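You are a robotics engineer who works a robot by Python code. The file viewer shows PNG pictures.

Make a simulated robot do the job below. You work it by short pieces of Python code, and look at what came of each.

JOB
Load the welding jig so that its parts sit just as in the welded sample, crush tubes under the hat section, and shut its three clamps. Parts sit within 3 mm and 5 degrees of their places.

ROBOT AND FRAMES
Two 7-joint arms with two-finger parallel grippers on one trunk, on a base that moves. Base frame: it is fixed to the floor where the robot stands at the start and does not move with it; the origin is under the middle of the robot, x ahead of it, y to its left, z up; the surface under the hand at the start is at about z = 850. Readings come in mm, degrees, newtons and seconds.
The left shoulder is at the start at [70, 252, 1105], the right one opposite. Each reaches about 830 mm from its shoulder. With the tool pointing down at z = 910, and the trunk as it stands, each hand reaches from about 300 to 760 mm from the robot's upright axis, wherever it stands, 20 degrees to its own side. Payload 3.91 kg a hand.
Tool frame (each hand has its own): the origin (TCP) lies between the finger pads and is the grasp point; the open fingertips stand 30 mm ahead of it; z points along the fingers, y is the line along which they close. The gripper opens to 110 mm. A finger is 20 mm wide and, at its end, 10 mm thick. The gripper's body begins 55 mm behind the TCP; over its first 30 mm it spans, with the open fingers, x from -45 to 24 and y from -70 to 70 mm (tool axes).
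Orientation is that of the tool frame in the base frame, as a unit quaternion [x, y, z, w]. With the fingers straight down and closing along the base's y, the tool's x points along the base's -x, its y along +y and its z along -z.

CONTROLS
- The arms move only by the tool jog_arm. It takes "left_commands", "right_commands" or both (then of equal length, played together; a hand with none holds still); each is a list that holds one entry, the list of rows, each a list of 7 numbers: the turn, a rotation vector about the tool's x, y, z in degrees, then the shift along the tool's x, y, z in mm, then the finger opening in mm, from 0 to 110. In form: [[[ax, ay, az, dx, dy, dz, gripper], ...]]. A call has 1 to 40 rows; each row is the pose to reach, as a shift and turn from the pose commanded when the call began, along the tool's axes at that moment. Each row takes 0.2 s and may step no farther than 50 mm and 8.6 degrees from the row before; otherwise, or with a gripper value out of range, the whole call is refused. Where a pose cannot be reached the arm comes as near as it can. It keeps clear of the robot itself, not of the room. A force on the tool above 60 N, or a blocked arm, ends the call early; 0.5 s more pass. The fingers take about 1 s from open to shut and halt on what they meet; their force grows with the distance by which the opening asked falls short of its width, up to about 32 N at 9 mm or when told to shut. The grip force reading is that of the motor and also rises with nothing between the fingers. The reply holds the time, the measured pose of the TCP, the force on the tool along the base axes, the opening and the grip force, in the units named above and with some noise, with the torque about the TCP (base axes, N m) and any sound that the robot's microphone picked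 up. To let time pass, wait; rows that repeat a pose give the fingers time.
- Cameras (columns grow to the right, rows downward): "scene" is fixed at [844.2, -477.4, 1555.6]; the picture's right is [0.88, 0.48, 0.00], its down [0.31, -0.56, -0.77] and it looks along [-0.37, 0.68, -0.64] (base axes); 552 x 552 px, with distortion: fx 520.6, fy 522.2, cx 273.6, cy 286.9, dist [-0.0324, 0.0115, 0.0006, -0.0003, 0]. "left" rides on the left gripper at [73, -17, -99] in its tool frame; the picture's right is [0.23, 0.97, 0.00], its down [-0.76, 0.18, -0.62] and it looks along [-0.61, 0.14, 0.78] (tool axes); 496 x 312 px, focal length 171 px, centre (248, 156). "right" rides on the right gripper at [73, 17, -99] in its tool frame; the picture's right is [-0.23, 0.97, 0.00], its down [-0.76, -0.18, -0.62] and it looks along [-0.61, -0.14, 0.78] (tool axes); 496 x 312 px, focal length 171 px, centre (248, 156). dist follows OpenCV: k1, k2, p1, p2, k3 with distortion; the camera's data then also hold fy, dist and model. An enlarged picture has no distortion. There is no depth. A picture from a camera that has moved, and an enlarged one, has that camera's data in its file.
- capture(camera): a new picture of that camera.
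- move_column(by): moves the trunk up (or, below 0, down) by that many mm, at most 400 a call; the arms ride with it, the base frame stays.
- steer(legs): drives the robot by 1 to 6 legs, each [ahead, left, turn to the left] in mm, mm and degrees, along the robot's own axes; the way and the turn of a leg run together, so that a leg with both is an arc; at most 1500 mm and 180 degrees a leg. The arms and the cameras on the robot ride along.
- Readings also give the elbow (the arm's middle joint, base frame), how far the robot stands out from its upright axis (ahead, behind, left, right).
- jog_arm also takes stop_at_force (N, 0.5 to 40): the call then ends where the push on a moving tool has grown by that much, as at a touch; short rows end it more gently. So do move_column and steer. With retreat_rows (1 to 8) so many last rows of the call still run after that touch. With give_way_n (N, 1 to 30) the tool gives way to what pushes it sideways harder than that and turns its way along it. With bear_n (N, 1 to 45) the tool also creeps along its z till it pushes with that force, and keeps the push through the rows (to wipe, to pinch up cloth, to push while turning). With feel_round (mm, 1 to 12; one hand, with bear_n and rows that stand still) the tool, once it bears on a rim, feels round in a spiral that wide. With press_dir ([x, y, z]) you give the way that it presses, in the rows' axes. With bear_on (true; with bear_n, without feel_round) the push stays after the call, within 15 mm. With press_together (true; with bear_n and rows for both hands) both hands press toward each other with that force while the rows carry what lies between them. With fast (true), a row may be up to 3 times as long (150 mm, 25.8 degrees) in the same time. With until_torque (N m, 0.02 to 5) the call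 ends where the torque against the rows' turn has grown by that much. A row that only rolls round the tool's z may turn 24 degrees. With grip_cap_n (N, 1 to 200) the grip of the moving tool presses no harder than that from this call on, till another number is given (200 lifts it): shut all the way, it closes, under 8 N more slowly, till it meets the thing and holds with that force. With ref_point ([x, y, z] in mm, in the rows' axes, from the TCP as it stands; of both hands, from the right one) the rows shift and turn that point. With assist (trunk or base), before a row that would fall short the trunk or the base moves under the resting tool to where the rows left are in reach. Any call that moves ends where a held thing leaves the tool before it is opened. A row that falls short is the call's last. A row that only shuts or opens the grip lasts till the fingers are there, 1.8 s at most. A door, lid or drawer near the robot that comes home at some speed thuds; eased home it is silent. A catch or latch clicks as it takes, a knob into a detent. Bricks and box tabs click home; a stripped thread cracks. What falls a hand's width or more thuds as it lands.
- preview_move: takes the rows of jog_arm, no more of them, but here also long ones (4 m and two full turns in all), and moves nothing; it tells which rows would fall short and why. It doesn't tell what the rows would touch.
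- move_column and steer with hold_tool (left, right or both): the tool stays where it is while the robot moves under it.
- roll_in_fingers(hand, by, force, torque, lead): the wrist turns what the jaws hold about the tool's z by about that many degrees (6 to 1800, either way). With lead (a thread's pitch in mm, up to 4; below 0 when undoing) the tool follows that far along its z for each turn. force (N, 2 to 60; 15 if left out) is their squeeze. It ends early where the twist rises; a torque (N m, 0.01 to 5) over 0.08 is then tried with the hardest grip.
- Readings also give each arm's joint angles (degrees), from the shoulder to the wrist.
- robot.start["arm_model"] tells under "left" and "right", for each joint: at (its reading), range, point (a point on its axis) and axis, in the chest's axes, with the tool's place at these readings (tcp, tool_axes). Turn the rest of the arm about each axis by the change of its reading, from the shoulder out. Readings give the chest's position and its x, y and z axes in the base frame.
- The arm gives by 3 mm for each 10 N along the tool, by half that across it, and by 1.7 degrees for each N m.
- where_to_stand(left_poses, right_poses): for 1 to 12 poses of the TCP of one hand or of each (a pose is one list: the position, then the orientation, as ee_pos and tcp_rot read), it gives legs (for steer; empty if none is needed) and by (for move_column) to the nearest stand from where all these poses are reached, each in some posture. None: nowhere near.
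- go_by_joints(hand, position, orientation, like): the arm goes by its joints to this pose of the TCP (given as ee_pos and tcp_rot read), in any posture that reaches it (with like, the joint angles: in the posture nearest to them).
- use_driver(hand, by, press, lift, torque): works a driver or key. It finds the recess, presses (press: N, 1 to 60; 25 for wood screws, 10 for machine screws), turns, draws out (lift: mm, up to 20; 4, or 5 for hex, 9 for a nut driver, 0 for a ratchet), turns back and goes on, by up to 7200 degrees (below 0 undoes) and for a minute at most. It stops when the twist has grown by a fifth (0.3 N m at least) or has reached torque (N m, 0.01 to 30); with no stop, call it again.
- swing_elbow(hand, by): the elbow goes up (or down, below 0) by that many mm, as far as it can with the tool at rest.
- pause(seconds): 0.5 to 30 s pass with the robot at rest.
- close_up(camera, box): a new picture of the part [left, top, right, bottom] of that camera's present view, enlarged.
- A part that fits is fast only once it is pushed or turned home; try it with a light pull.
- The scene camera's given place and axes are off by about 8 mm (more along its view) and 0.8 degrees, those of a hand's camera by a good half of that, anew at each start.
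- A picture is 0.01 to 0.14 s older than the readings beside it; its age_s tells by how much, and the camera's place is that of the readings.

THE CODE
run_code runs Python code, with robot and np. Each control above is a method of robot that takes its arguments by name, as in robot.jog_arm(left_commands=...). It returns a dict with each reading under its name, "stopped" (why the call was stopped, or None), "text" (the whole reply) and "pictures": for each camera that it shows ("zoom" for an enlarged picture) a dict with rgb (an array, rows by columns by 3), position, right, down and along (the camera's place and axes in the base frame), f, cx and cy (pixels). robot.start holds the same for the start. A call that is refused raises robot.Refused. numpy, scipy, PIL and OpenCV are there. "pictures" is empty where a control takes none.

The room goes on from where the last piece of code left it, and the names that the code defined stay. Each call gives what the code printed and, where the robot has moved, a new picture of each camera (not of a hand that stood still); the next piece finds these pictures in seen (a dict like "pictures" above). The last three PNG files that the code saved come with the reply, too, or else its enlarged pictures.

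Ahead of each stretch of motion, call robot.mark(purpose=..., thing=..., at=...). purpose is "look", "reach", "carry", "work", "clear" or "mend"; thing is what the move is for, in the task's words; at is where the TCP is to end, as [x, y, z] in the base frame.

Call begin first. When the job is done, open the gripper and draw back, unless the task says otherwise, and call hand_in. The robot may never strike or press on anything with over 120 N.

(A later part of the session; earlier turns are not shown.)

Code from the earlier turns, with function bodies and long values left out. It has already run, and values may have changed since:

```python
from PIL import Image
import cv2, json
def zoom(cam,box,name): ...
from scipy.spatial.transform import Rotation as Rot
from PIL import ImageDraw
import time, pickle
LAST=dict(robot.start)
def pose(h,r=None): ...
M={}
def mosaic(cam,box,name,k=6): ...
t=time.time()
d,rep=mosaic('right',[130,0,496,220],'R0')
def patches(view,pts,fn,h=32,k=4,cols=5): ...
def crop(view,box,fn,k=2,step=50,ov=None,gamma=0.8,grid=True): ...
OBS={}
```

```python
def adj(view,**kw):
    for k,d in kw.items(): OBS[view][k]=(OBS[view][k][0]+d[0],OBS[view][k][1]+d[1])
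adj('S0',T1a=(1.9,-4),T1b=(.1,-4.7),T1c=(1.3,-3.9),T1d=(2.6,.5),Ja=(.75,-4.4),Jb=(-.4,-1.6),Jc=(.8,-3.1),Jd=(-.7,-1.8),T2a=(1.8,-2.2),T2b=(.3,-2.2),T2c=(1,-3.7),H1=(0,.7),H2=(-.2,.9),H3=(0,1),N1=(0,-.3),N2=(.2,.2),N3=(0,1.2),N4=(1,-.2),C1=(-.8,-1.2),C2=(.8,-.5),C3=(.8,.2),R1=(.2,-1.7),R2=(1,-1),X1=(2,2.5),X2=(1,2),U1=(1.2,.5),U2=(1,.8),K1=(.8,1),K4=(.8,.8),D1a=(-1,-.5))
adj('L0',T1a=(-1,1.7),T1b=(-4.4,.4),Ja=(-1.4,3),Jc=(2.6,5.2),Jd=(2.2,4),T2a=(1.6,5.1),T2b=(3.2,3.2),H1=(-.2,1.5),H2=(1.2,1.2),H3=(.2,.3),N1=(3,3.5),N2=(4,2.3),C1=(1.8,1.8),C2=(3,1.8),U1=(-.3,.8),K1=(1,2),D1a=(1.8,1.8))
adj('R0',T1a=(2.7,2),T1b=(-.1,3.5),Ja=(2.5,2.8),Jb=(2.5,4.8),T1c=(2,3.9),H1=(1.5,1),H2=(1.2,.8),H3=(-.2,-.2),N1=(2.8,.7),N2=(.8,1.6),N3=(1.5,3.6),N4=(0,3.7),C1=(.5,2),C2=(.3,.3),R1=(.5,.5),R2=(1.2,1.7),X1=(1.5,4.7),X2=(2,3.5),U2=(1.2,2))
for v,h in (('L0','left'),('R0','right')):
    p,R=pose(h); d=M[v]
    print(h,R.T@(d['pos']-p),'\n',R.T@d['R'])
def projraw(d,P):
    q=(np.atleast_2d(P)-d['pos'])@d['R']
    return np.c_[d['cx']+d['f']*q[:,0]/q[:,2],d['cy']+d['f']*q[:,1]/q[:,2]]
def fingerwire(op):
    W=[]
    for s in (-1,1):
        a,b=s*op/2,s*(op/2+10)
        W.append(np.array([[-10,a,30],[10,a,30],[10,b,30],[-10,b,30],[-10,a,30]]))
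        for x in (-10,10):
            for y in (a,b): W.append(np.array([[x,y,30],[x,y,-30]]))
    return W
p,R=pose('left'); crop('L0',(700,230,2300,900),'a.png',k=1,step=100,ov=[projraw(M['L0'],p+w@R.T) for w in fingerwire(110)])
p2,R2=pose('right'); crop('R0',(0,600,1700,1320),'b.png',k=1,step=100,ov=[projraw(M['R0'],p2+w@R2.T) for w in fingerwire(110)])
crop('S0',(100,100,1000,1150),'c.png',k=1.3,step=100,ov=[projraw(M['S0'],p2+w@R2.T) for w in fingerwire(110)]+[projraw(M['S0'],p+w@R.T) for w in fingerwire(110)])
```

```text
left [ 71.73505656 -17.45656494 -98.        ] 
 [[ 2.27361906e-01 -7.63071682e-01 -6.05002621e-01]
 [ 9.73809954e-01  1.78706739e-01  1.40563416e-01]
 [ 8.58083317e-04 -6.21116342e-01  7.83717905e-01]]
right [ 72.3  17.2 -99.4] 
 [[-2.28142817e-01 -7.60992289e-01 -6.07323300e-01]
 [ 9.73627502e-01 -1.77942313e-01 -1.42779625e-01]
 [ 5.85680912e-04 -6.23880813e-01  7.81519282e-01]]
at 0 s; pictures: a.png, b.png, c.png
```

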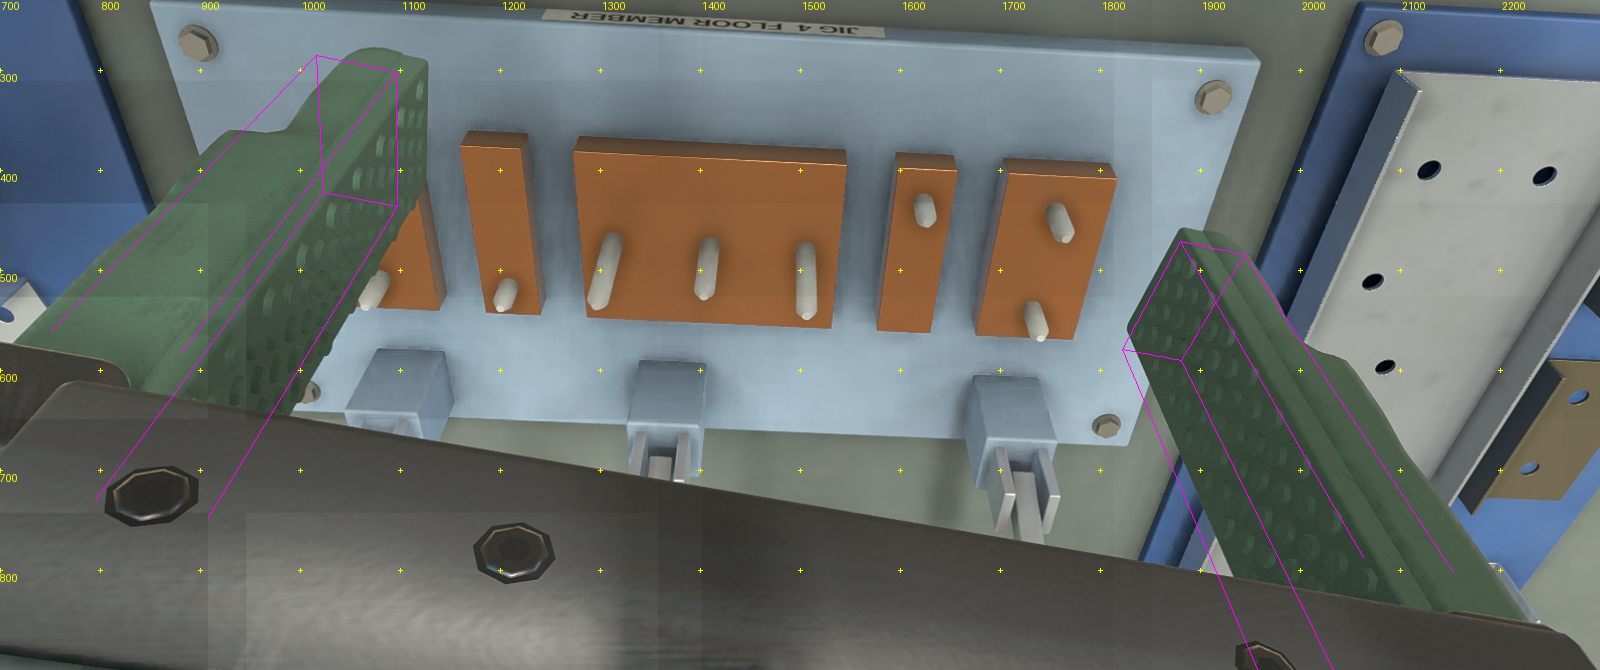

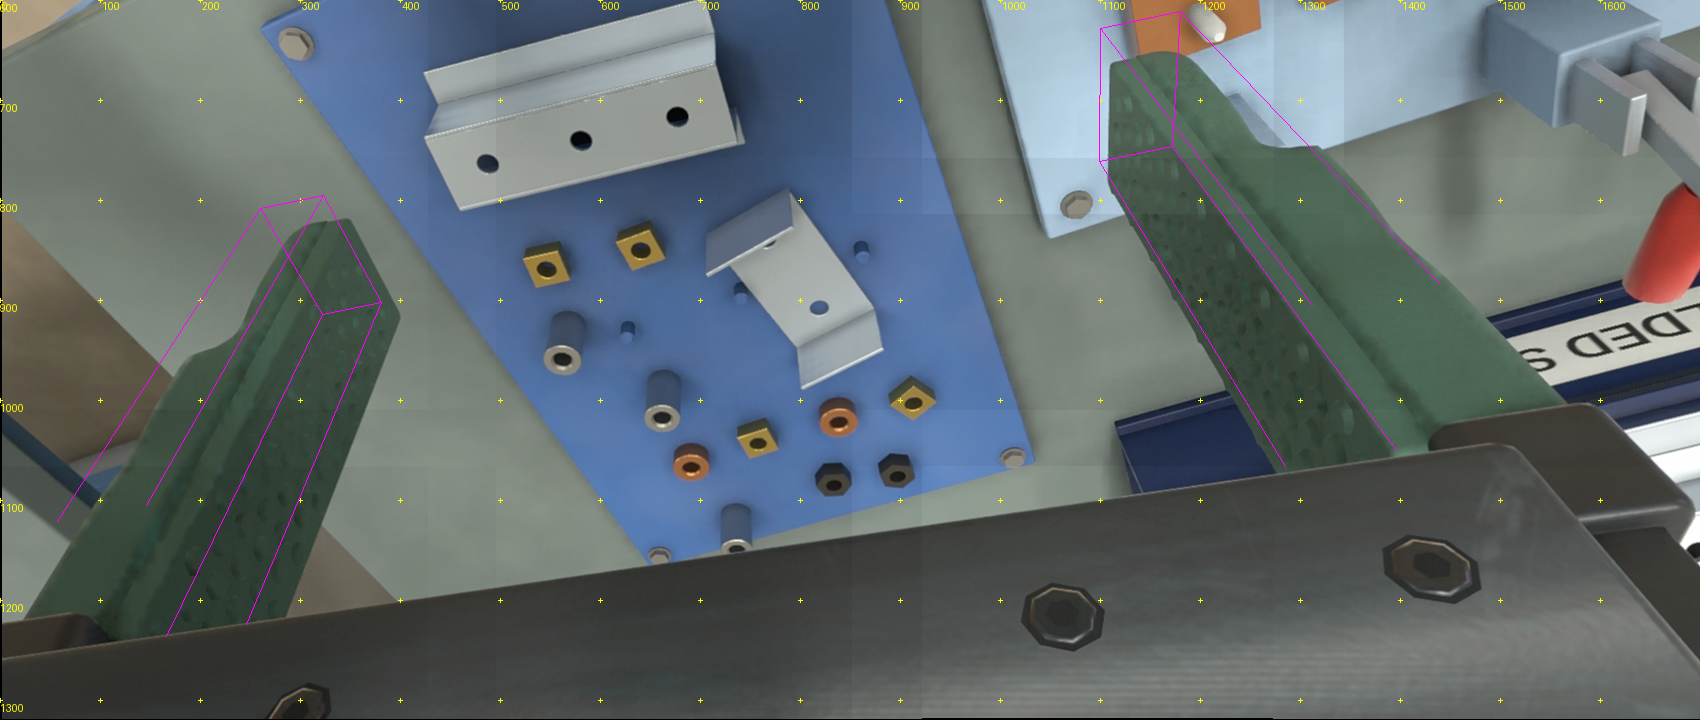

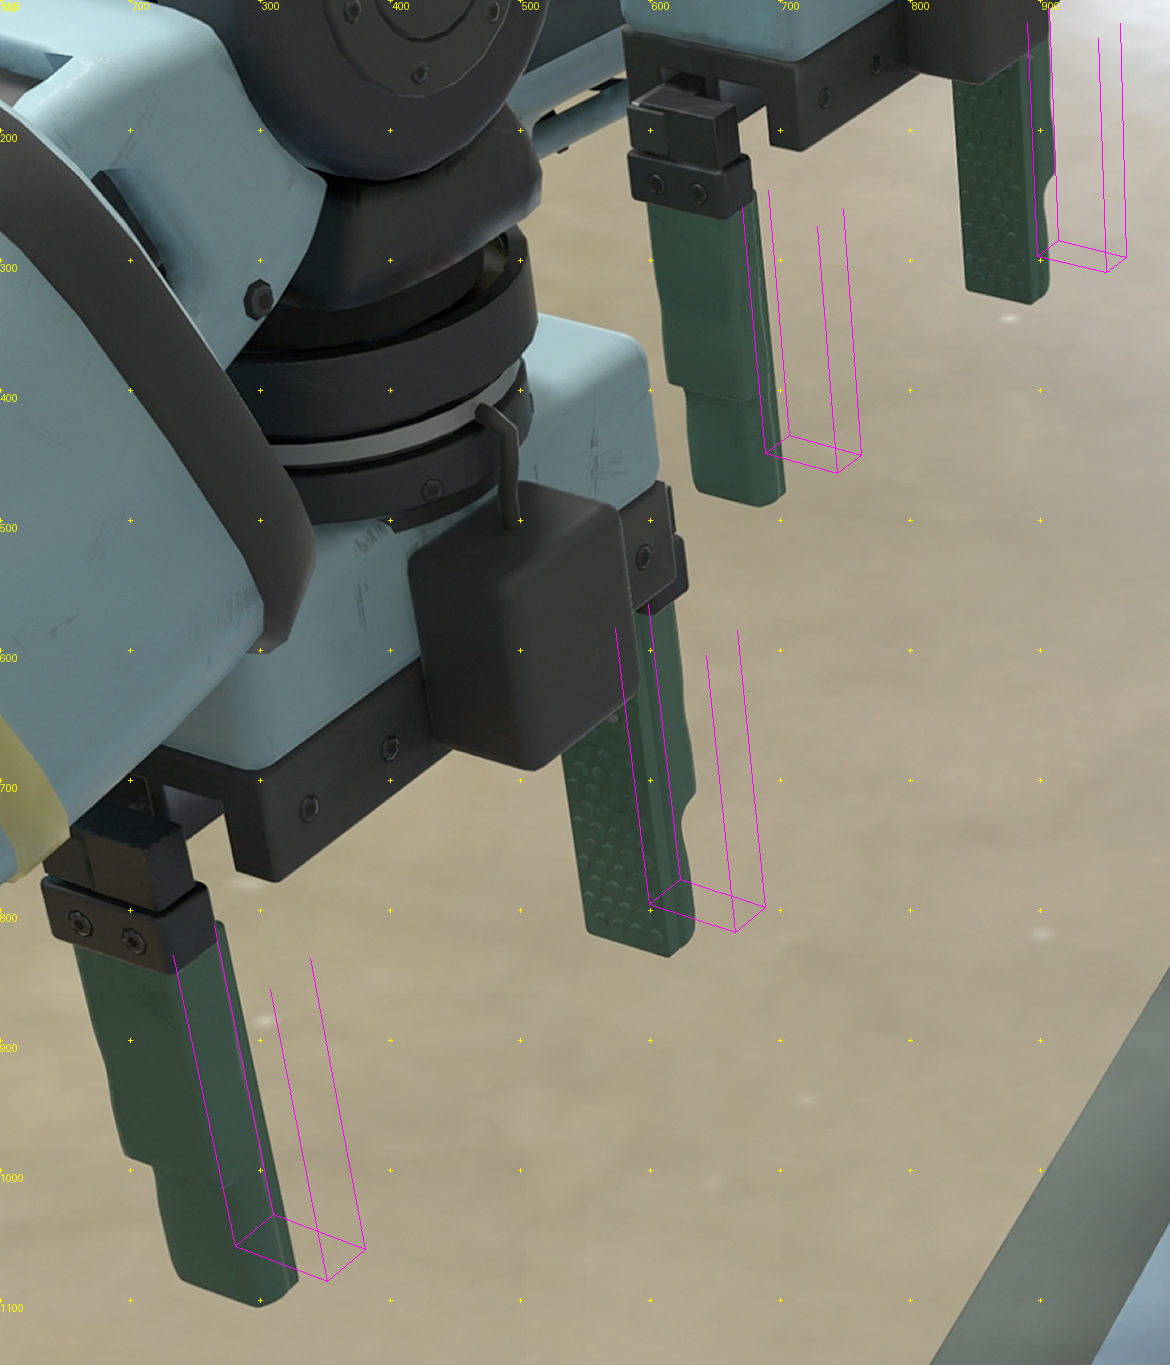

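```python
F={}
F['L0']=dict(lmp=(1128,290),lmm=(1127,420),lpp=(1881,458),lpm=(1827,559),P2=(1066,536),P3=(1201,538),P4=(1295,535),P5=(1404,526),P6=(1507,545),P7=(1626,451),P8=(1767,468),P9=(1741,567))
F['R0']=dict(rmp=(350,818),rmm=(401,918),rpp=(1110,663),rpm=(1108,786),P1=(1202,508),P2=(1219,637),P3=(1372,575),P4=(1590,472),P5=(1722,406),P6=(1917,352),P7=(2041,163))
F['S0']=dict(rpp=(551.5,817),rpm=(614.6,837.7),rmm=(330.8,1085.4),lpp=(843,323.8),lpm=(894.6,334.6),lmm=(704.6,479.2),P1=(996,1314),P2=(1146,1344),P3=(1198,1245),P4=(1164,1070),P5=(1198,1023),P6=(1230,931),P7=(1198,918),P8=(1241,829),P9=(1365,848))
patches('S0',F['S0'],'a.png',h=30,k=4,cols=6);patches('L0',F['L0'],'b.png',h=30,cols=6);patches('R0',F['R0'],'c.png',h=30,cols=6)
```

```text
at 0 s; pictures: a.png, b.png, c.png
```

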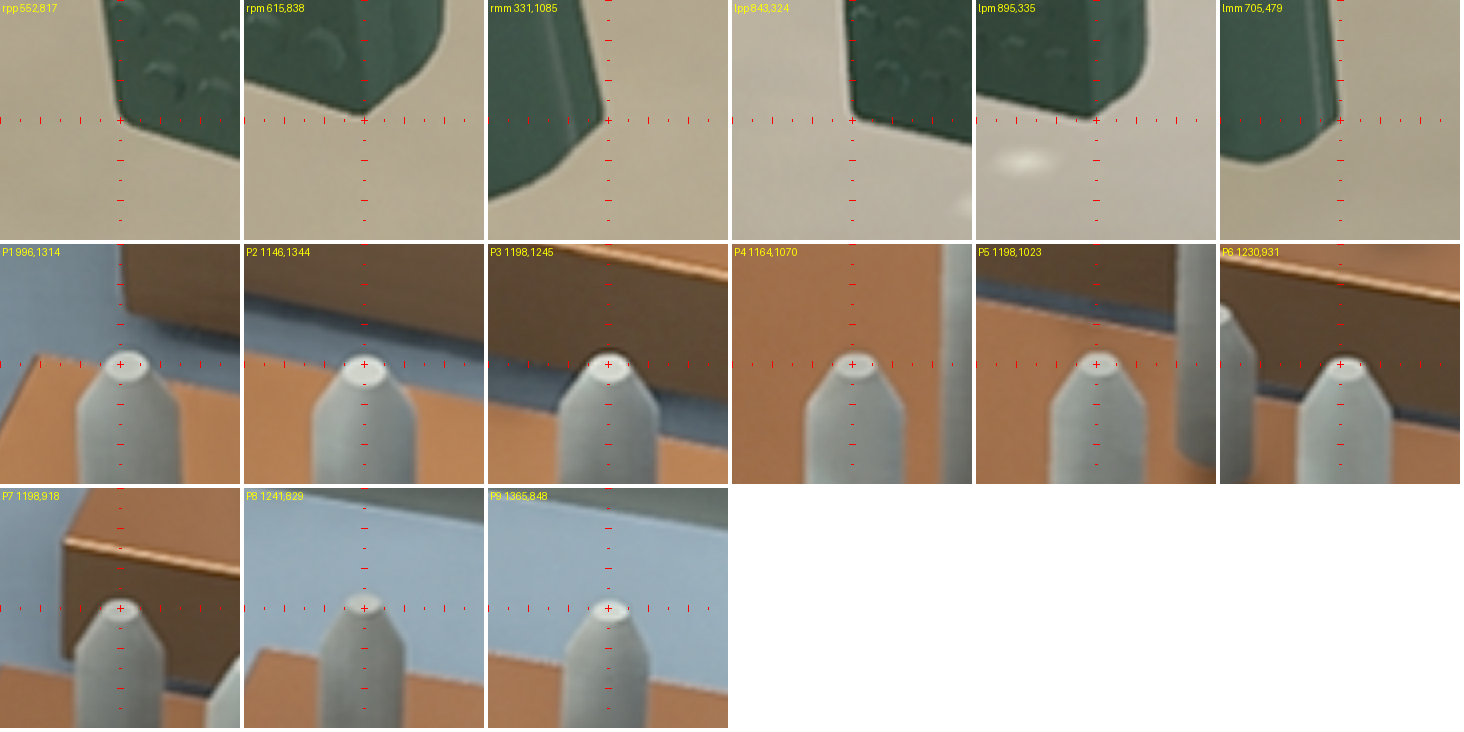

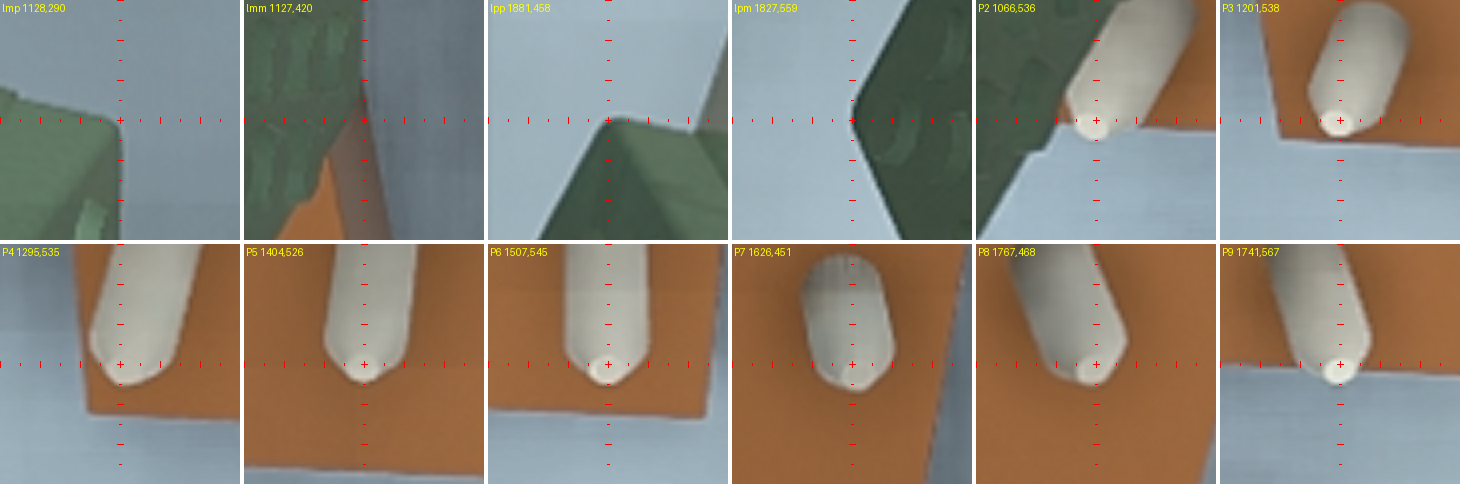

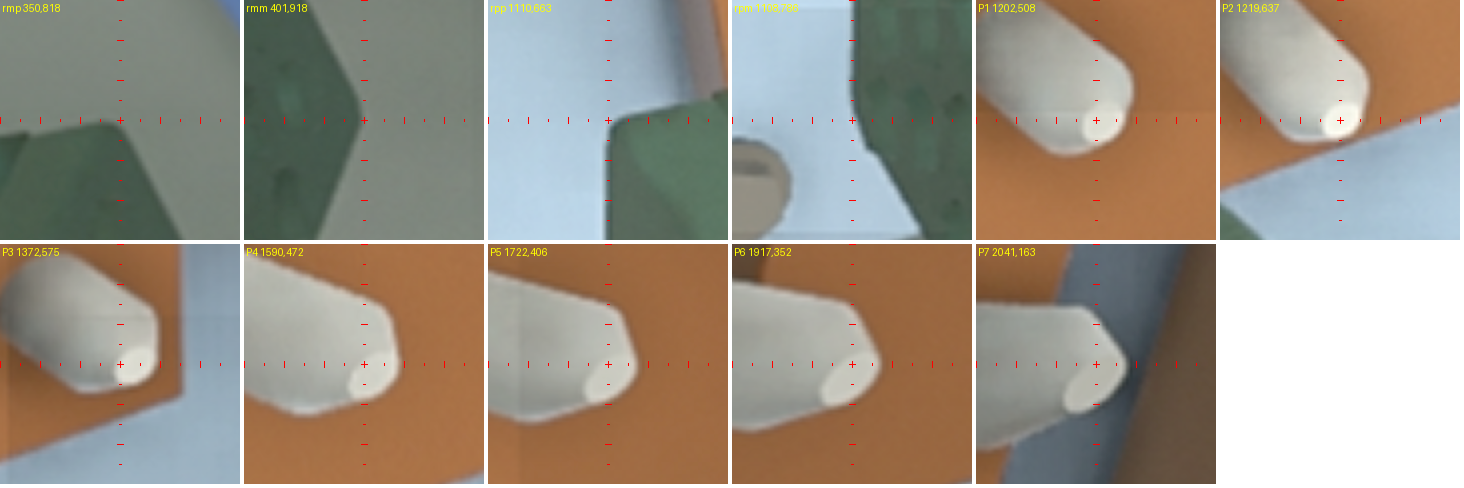

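```python
from scipy.optimize import least_squares
np.set_printoptions(precision=2,suppress=True,linewidth=160)
for v in F: OBS[v].update(F[v])
adj('S0',rpp=(.2,.5),rpm=(.8,-.3),rmm=(-.2,.5),lpp=(.2,-.3),lpm=(0,.5),lmm=(0,.3),P1=(1.8,.6),P2=(0,1.7),P3=(0,1),P4=(1,.2),P5=(.7,0),P6=(1.3,1.4),P7=(0,.6),P8=(0,-1.1),P9=(.5,.7))
adj('L0',lmp=(.6,.3),lmm=(-.3,-4.5),lpp=(-.2,-1.2),lpm=(-.5,-1),P2=(-1,1.3),P3=(-.8,.5),P4=(.8,1),P5=(-.2,.7),P6=(-.7,1.4),P7=(1.5,2.5),P8=(-.3,1.2),P9=(.3,1.8))
adj('R0',rmm=(0,-.7),rpp=(.3,0),rpm=(-.5,-2),P1=(2,.6),P2=(.5,.2),P3=(3.7,.6),P4=(2,3),P5=(.5,3.7),P6=(-.7,4),P7=(-.5,4.6))
# nominal mounts
MN={}
CA=np.array(robot.start['chest axes']).T
for h,v in (('left','L0'),('right','R0')):
    am=robot.start['arm_model'][h]
    Rt=CA@np.array(am['tool_axes']).T
    if Rt[2,2]>-0.99: Rt=CA@np.array(am['tool_axes'])
    Rt=Rot.from_matrix(Rt).as_matrix()
    pt=np.array(robot.start['chest position'])+CA@np.array(am['tcp'])
    with np.printoptions(precision=4): print(h,Rt,pt,Rt.T@(M[v]['pos']-pt),'\n',Rt.T@M[v]['R'])
    MN[h]=[Rt.T@(M[v]['pos']-pt),Rt.T@M[v]['R']]
```

```text
left [[-1.     -0.001  -0.0002]
 [-0.001   1.     -0.0005]
 [ 0.0002 -0.0005 -1.    ]] [ 335.4091  271.8    1141.9503] [  72.1421  -15.8787 -100.1292] 
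 [[ 0.2284 -0.7628 -0.605 ]
 [ 0.9736  0.1792  0.1416]
 [ 0.0004 -0.6213  0.7835]]
right [[-1.      0.0004 -0.0002]
 [ 0.0004  1.     -0.0005]
 [ 0.0002 -0.0005 -1.    ]] [ 431.4717  -23.4    1152.3967] [  72.701    17.7189 -100.1965] 
 [[-0.2278 -0.7609 -0.6076]
 [ 0.9737 -0.178  -0.1421]
 [ 0.     -0.624   0.7815]]
at 0 s; pictures: none, as the robot has not moved
```

```python
print(robot.start['left_tcp_rot'],robot.start['left_joint angles'])
for i in range(3):
    r=robot.capture(camera='left'); p=r['pictures']['left']; print(r.keys(),p['position'],p['along'].tolist())
for i in range(6):
    r=robot.pause(seconds=0.5); p=robot.capture(camera='left')['pictures']['left']
    print(r['time_s'],r['left_ee_pos'],r['left_tcp_rot'],r['left_joint angles'],r.get('chest position'),r.get('robot x, y, heading'),p['position'],p['along'].tolist())
print(r['text'])
```

```text
[-0.001, 1.0, 0.0, 0.0] [141.1, 60.4, -67.9, 125.0, -54.9, 115.2, -105.1]
dict_keys(['stopped', 'text', 'taken', 'pictures']) [ 263.3  255.9 1242.1] [0.6047, 0.1418, -0.7837]
dict_keys(['stopped', 'text', 'taken', 'pictures']) [ 263.3  255.9 1242.1] [0.6047, 0.1418, -0.7837]
dict_keys(['stopped', 'text', 'taken', 'pictures']) [ 263.3  255.9 1242.1] [0.6047, 0.1418, -0.7837]
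0.5 [335.0, 273.5, 1144.2] [0.0, 1.0, 0.0, 0.0] [141.1, 60.4, -67.9, 124.9, -54.9, 115.2, -105.1] [52.5, -0.8, 1115.1] [-1.3, 1.5, 0.1] [ 263.3  255.9 1242.2] [0.6047, 0.1416, -0.7837]
1.0 [335.0, 273.5, 1144.2] [0.0, 1.0, 0.0, 0.0] [141.1, 60.4, -67.9, 125.0, -54.9, 115.2, -105.1] [52.5, -0.8, 1115.1] [-1.3, 1.5, 0.1] [ 263.2  255.9 1242.1] [0.6047, 0.1417, -0.7837]
1.5 [335.0, 273.5, 1144.1] [-0.001, 1.0, 0.0, 0.0] [141.1, 60.4, -67.9, 124.9, -54.9, 115.2, -105.1] [52.5, -0.8, 1115.1] [-1.3, 1.5, 0.1] [ 263.3  255.9 1242.1] [0.6046, 0.1417, -0.7837]
2.0 [335.0, 273.5, 1144.2] [-0.001, 1.0, 0.0, 0.0] [141.1, 60.4, -67.9, 124.9, -54.9, 115.2, -105.1] [52.5, -0.8, 1115.1] [-1.3, 1.5, 0.1] [ 263.3  255.9 1242.1] [0.6046, 0.1417, -0.7838]
2.5 [335.0, 273.5, 1144.2] [-0.001, 1.0, 0.0, 0.0] [141.1, 60.4, -67.9, 124.9, -54.9, 115.2, -105.1] [52.5, -0.8, 1115.1] [-1.3, 1.5, 0.1] [ 263.3  255.9 1242.1] [0.6046, 0.1418, -0.7837]
3.1 [335.0, 273.5, 1144.2] [-0.001, 1.0, 0.0, 0.0] [141.1, 60.4, -67.9, 124.9, -54.9, 115.2, -105.1] [52.5, -0.8, 1115.1] [-1.3, 1.5, 0.1] [ 263.3  255.9 1242.1] [0.6046, 0.1417, -0.7837]
time_s: 3.1
left_ee_pos: [335.0, 273.5, 1144.2]
left_tcp_rot: [-0.001, 1.0, 0.0, 0.0]
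left_contact_force: [0.4, -0.2, -0.4]
left_mean force: [-0.1, -0.11, -0.19]
left_ft_torque: [-0.03, 0.0, -0.02]
left_opening: 110.0
left_finger_force: 0.1
left_joint angles: [141.1, 60.4, -67.9, 124.9, -54.9, 115.2, -105.1]
left_elbow: [242.3, 528.8, 1184.3]
right_ee_pos: [431.1, -22.8, 1153.2]
right_tcp_rot: [0.0, 1.0, 0.0, 0.0]
right_contact_force: [0.7, 0.8, -0.2]
right_mean force: [-0.03, -0.42, -0.48]
right_ft_torque: [0.01, -0.01, 0.01]
right_opening: 110.0
right_finger_force: 0.0
right_joint angles: [135.7, 12.5, -68.1, 91.6, -71.7, 114.0, -93.8]
right_elbow: [383.4, -295.8, 1209.7]
trunk travel left (down, up): [-370.0, 144.0]
robot x, y, heading: [-1.3, 1.5, 0.1]
stands out: [482.0, 301.0, 599.0, 366.0]
chest position: [52.5, -0.8, 1115.1]
chest axes: [[0.8716, 0.0, -0.4903], [0.0, 1.0, 0.0], [0.4903, 0.0, 0.8716]]
at 3 s; pictures: scene
```

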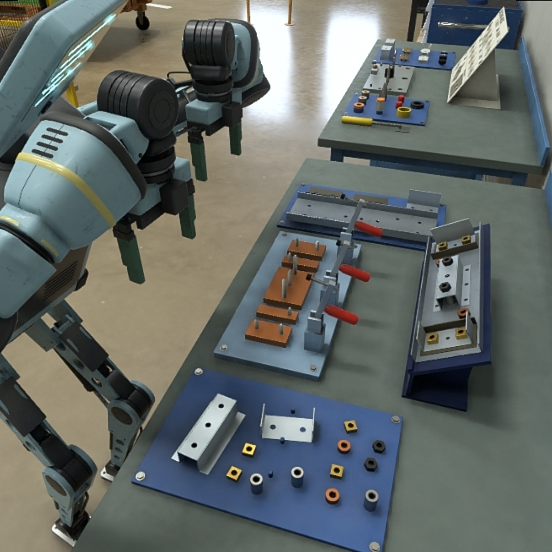

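```python
def _mount(s):
    al=np.array([-0.6063,-s*0.1418,0.7825]); al/=np.linalg.norm(al)
    rt=np.cross(al,[0,0,1.]); rt/=np.linalg.norm(rt)
    return [np.array([72.8,s*17.03,-99.0]),np.array([rt,np.cross(al,rt),al]).T]
MN={'left':_mount(-1),'right':_mount(1)}
def tool_from_cam(d,h=None):
    h=h or d['cam']; Rt=d['R']@MN[h][1].T
    return d['pos']-Rt@MN[h][0],Rt
CAL={'scene':np.zeros(6),'left':np.zeros(6),'right':np.zeros(6)}
VC={}
def campose(v,cal=None,vc=None):
    d=M[v] if isinstance(v,str) else v
    c=(cal or CAL)[d['cam']]
    p=d['pos']+d['R']@c[:3]; R=d['R']@Rot.from_rotvec(np.radians(c[3:])).as_matrix()
    e=(VC if vc is None else vc).get(v) if isinstance(v,str) else None
    if e is not None:
        p=p+e[:3]; R=Rot.from_rotvec(np.radians(e[3:])).as_matrix()@R
    return p,R
def proj(v,P,cal=None,vc=None):
    d=M[v] if isinstance(v,str) else v; p,R=campose(v,cal,vc)
    q=(np.atleast_2d(P)-p)@R
    return np.c_[d['cx']+d['f']*q[:,0]/q[:,2],d['cy']+d['f']*q[:,1]/q[:,2]]
def ray(v,uv):
    d=M[v] if isinstance(v,str) else v; p,R=campose(v)
    w=R@np.array([(uv[0]-d['cx'])/d['f'],(uv[1]-d['cy'])/d['f'],1]); return p,w/np.linalg.norm(w)
def onz(v,uv,z):
    p,w=ray(v,uv); return p+w*(z-p[2])/w[2]
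def onplane(v,uv,p0,n):
    p,w=ray(v,uv); return p+w*((np.array(p0)-p)@n)/(w@n)
def tri(*obs):
    A=np.zeros((3,3));b=np.zeros(3)
    for v,uv in obs:
        p,w=ray(v,uv); Q=np.eye(3)-np.outer(w,w); A+=Q; b+=Q@p
    return np.linalg.solve(A,b)
M['S0']['tools']={'l':tool_from_cam(M['L0']),'r':tool_from_cam(M['R0'])}
FK=[a+b+c for a in 'lr' for b in 'pm' for c in 'pm']
GROUPS=[['T1a','T1b','T1c','T1d','T2a','T2b','T2c','T2d'],['Ja','Jb','Jc','Jd'],['H1','H2','H3'],['N1','N2','N3','N4'],['C1','C2','C3'],['R1','R2'],['X1','X2'],['U1','U2'],['P1','P2','P8','P9'],['P3','P7'],['P4','P6'],['K%d'%i for i in range(1,10)]]
PT={}
def bundle(sv=(0.15,0.02),verbose=True):
    global FING
    names=sorted({k for v in OBS for k in OBS[v] if k not in FK})
    X0={}
    for k in names:
        o=[(v,OBS[v][k]) for v in OBS if k in OBS[v]]
        if len({('S' if v[0]=='S' else v) for v,_ in o})>1: X0[k]=tri(*o)
    for k in names:
        if k not in X0:
            g=[g for g in GROUPS if k in g]
            zs=[X0[j][2] for j in g[0] if j in X0] if g else []
            if zs:
                v=[v for v in OBS if k in OBS[v]][0]; X0[k]=onz(v,OBS[v][k],np.mean(zs))
    names=list(X0); hv=[v for v in OBS if M[v]['cam']!='scene']
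    def unpack(x):
        cal={'scene':x[:6],'left':x[6:12],'right':x[12:18]}; fg=x[18:21]
        vc={v:x[21+6*i:27+6*i] for i,v in enumerate(hv)}
        X=dict(zip(names,x[21+6*len(hv):].reshape(-1,3))); return cal,fg,vc,X
    def res(x,rep=False):
        cal,fg,vc,X=unpack(x); r=[]
        for v in OBS:
            ks=[k for k in OBS[v] if k in X or k in FK]; P=[];w=[]
            for k in ks:
                if k in FK:
                    tp,tR=M[v]['tools'][k[0]] if M[v]['cam']=='scene' else tool_from_cam(M[v])
                    q=tp+tR@np.array([fg[0]*(1 if k[2]=='p' else -1),fg[1]*(1 if k[1]=='p' else -1),fg[2]])
                    if v in vc:
                        c0=campose(v,cal,{})[0]; q=c0+vc[v][:3]+Rot.from_rotvec(np.radians(vc[v][3:])).apply(q-c0)
                    P.append(q); w.append(1/1.5)
                else: P.append(X[k]); w.append(1/0.5)
            e=proj(v,np.array(P),cal,vc)-np.array([OBS[v][k] for k in ks])
            if rep: print(v,'rms %.2f'%np.sqrt((e**2).mean()),{k:np.round(z,1).tolist() for k,z in zip(ks,e) if np.abs(z).max()>1.2})
            r.append((e*np.array(w)[:,None]).ravel())
        r.append(cal['scene']/[8,8,12,.8,.8,.8]); r.append(cal['left']/[4,4,6,.5,.5,.5]); r.append(cal['right']/[4,4,6,.5,.5,.5])
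        r.append((fg-[10,55,30])/[1,.7,.3])
        for v in hv: r.append(vc[v]/np.repeat(sv,3))
        for g in GROUPS:
            z=np.array([X[k][2] for k in g if k in X])
            if len(z)>1: r.append((z-z.mean())/0.1)
        return np.concatenate(r)
    x0=np.r_[CAL['scene'],CAL['left'],CAL['right'],10,55,30,np.zeros(6*len(hv)),np.array([X0[k] for k in names]).ravel()]
    s=least_squares(res,x0,loss='soft_l1',f_scale=2)
    res(s.x,True); cal,fg,vc,X=unpack(s.x)
    sd=np.sqrt(np.diag(np.linalg.inv(s.jac.T@s.jac)))
    CAL.update(cal); VC.update(vc); PT.update(X); FING=fg
    print(cal,fg,'\nsd',sd[:21]); print(vc)
    SD=unpack(sd)[3]
    if verbose:
        for k in sorted(X): print(k,X[k],SD[k])
bundle()
```

```text
S0 rms 0.19 {}
L0 rms 0.23 {}
R0 rms 0.21 {}
{'scene': array([  7.7 ,   0.15, -10.27,   0.19,   0.42,   1.03]), 'left': array([-2.66,  3.66, -6.57, -0.01, -0.12, -0.21]), 'right': array([-2.39, -2.53, -5.95, -0.3 ,  0.06, -0.32])} [ 9.73 55.91 30.03] 
sd [0.92 0.57 1.13 0.03 0.05 0.05 0.18 0.3  0.42 0.07 0.05 0.04 0.21 0.27 0.39 0.06 0.06 0.04 0.08 0.12 0.3 ]
{'L0': array([ 0.  , -0.02,  0.04, -0.  , -0.  , -0.  ]), 'R0': array([-0.03,  0.02, -0.04,  0.  ,  0.  ,  0.  ])}
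C1 [ 642.43 -144.77  885.71] [0.49 0.43 0.51]
C2 [ 689.45 -108.23  885.72] [0.53 0.43 0.52]
C3 [796.33 -92.94 885.71] [0.64 0.48 0.52]
D1a [363.56 681.02 860.29] [0.55 0.91 0.63]
H1 [530.98 -60.97 888.37] [0.35 0.33 0.47]
H2 [ 532.55 -100.99  888.37] [0.37 0.36 0.47]
H3 [ 534.06 -140.96  888.37] [0.39 0.4  0.47]
Ja [453.89  66.71 870.57] [0.27 0.23 0.48]
Jb [621.35  97.06 870.56] [0.4  0.32 0.49]
Jc [384.03 450.79 870.58] [0.39 0.46 0.49]
Jd [551.9  481.29 870.52] [0.45 0.53 0.49]
K1 [382.84 597.3  869.11] [0.48 0.73 0.59]
K4 [485.68 591.53 869.11] [0.53 0.93 0.61]
N1 [602.2  -96.55 867.42] [0.44 0.39 0.5 ]
N2 [ 602.85 -141.75  867.41] [0.46 0.42 0.51]
N3 [724.5   15.05 867.4 ] [0.53 0.41 0.51]
N4 [735.33 -68.3  867.4 ] [0.57 0.43 0.51]
P1 [489.42 129.04 902.41] [0.27 0.24 0.46]
P2 [536.64 137.6  902.43] [0.3  0.24 0.46]
P3 [527.94 190.84 897.52] [0.3  0.25 0.47]
P4 [495.07 231.63 928.53] [0.27 0.25 0.45]
P5 [487.95 271.14 918.48] [0.29 0.28 0.47]
P6 [480.78 310.41 928.55] [0.29 0.3  0.45]
P7 [447.88 351.28 897.48] [0.31 0.35 0.47]
P8 [439.26 404.81 902.4 ] [0.35 0.4  0.46]
P9 [486.59 413.42 902.42] [0.37 0.42 0.47]
R1 [728.83 -24.1  868.04] [0.55 0.43 0.55]
R2 [ 744.67 -106.96  868.03] [0.6  0.46 0.55]
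T1a [441.22   2.19 862.77] [0.28 0.27 0.48]
T1b [ 479.45 -207.56  862.79] [0.4  0.47 0.48]
T1c [784.    64.49 862.81] [0.59 0.45 0.49]
T1d [ 822.12 -145.35  862.79] [0.7  0.51 0.49]
T2a [349.51 506.51 862.78] [0.43 0.56 0.49]
T2b [313.06 706.41 862.81] [0.58 0.9  0.49]
T2c [685.58 773.54 862.79] [0.66 1.2  0.49]
U1 [613.47 -40.18 860.21] [0.43 0.37 0.52]
U2 [658.19 -22.74 860.22] [0.47 0.38 0.53]
X1 [776.67   1.14 867.57] [0.59 0.44 0.56]
X2 [775.97 -33.74 867.56] [0.61 0.45 0.56]
at 3 s; pictures: none, as the robot has not moved
```

```python
crop('S0',(1100,480,1680,800),'a.png',k=2.6,step=50)
crop('S0',(1620,500,2200,920),'b.png',k=2.6,step=50)
crop('L0',(1850,250,2650,850),'c.png',k=1.8,step=50)
```

```text
at 3 s; pictures: a.png, b.png, c.png
```

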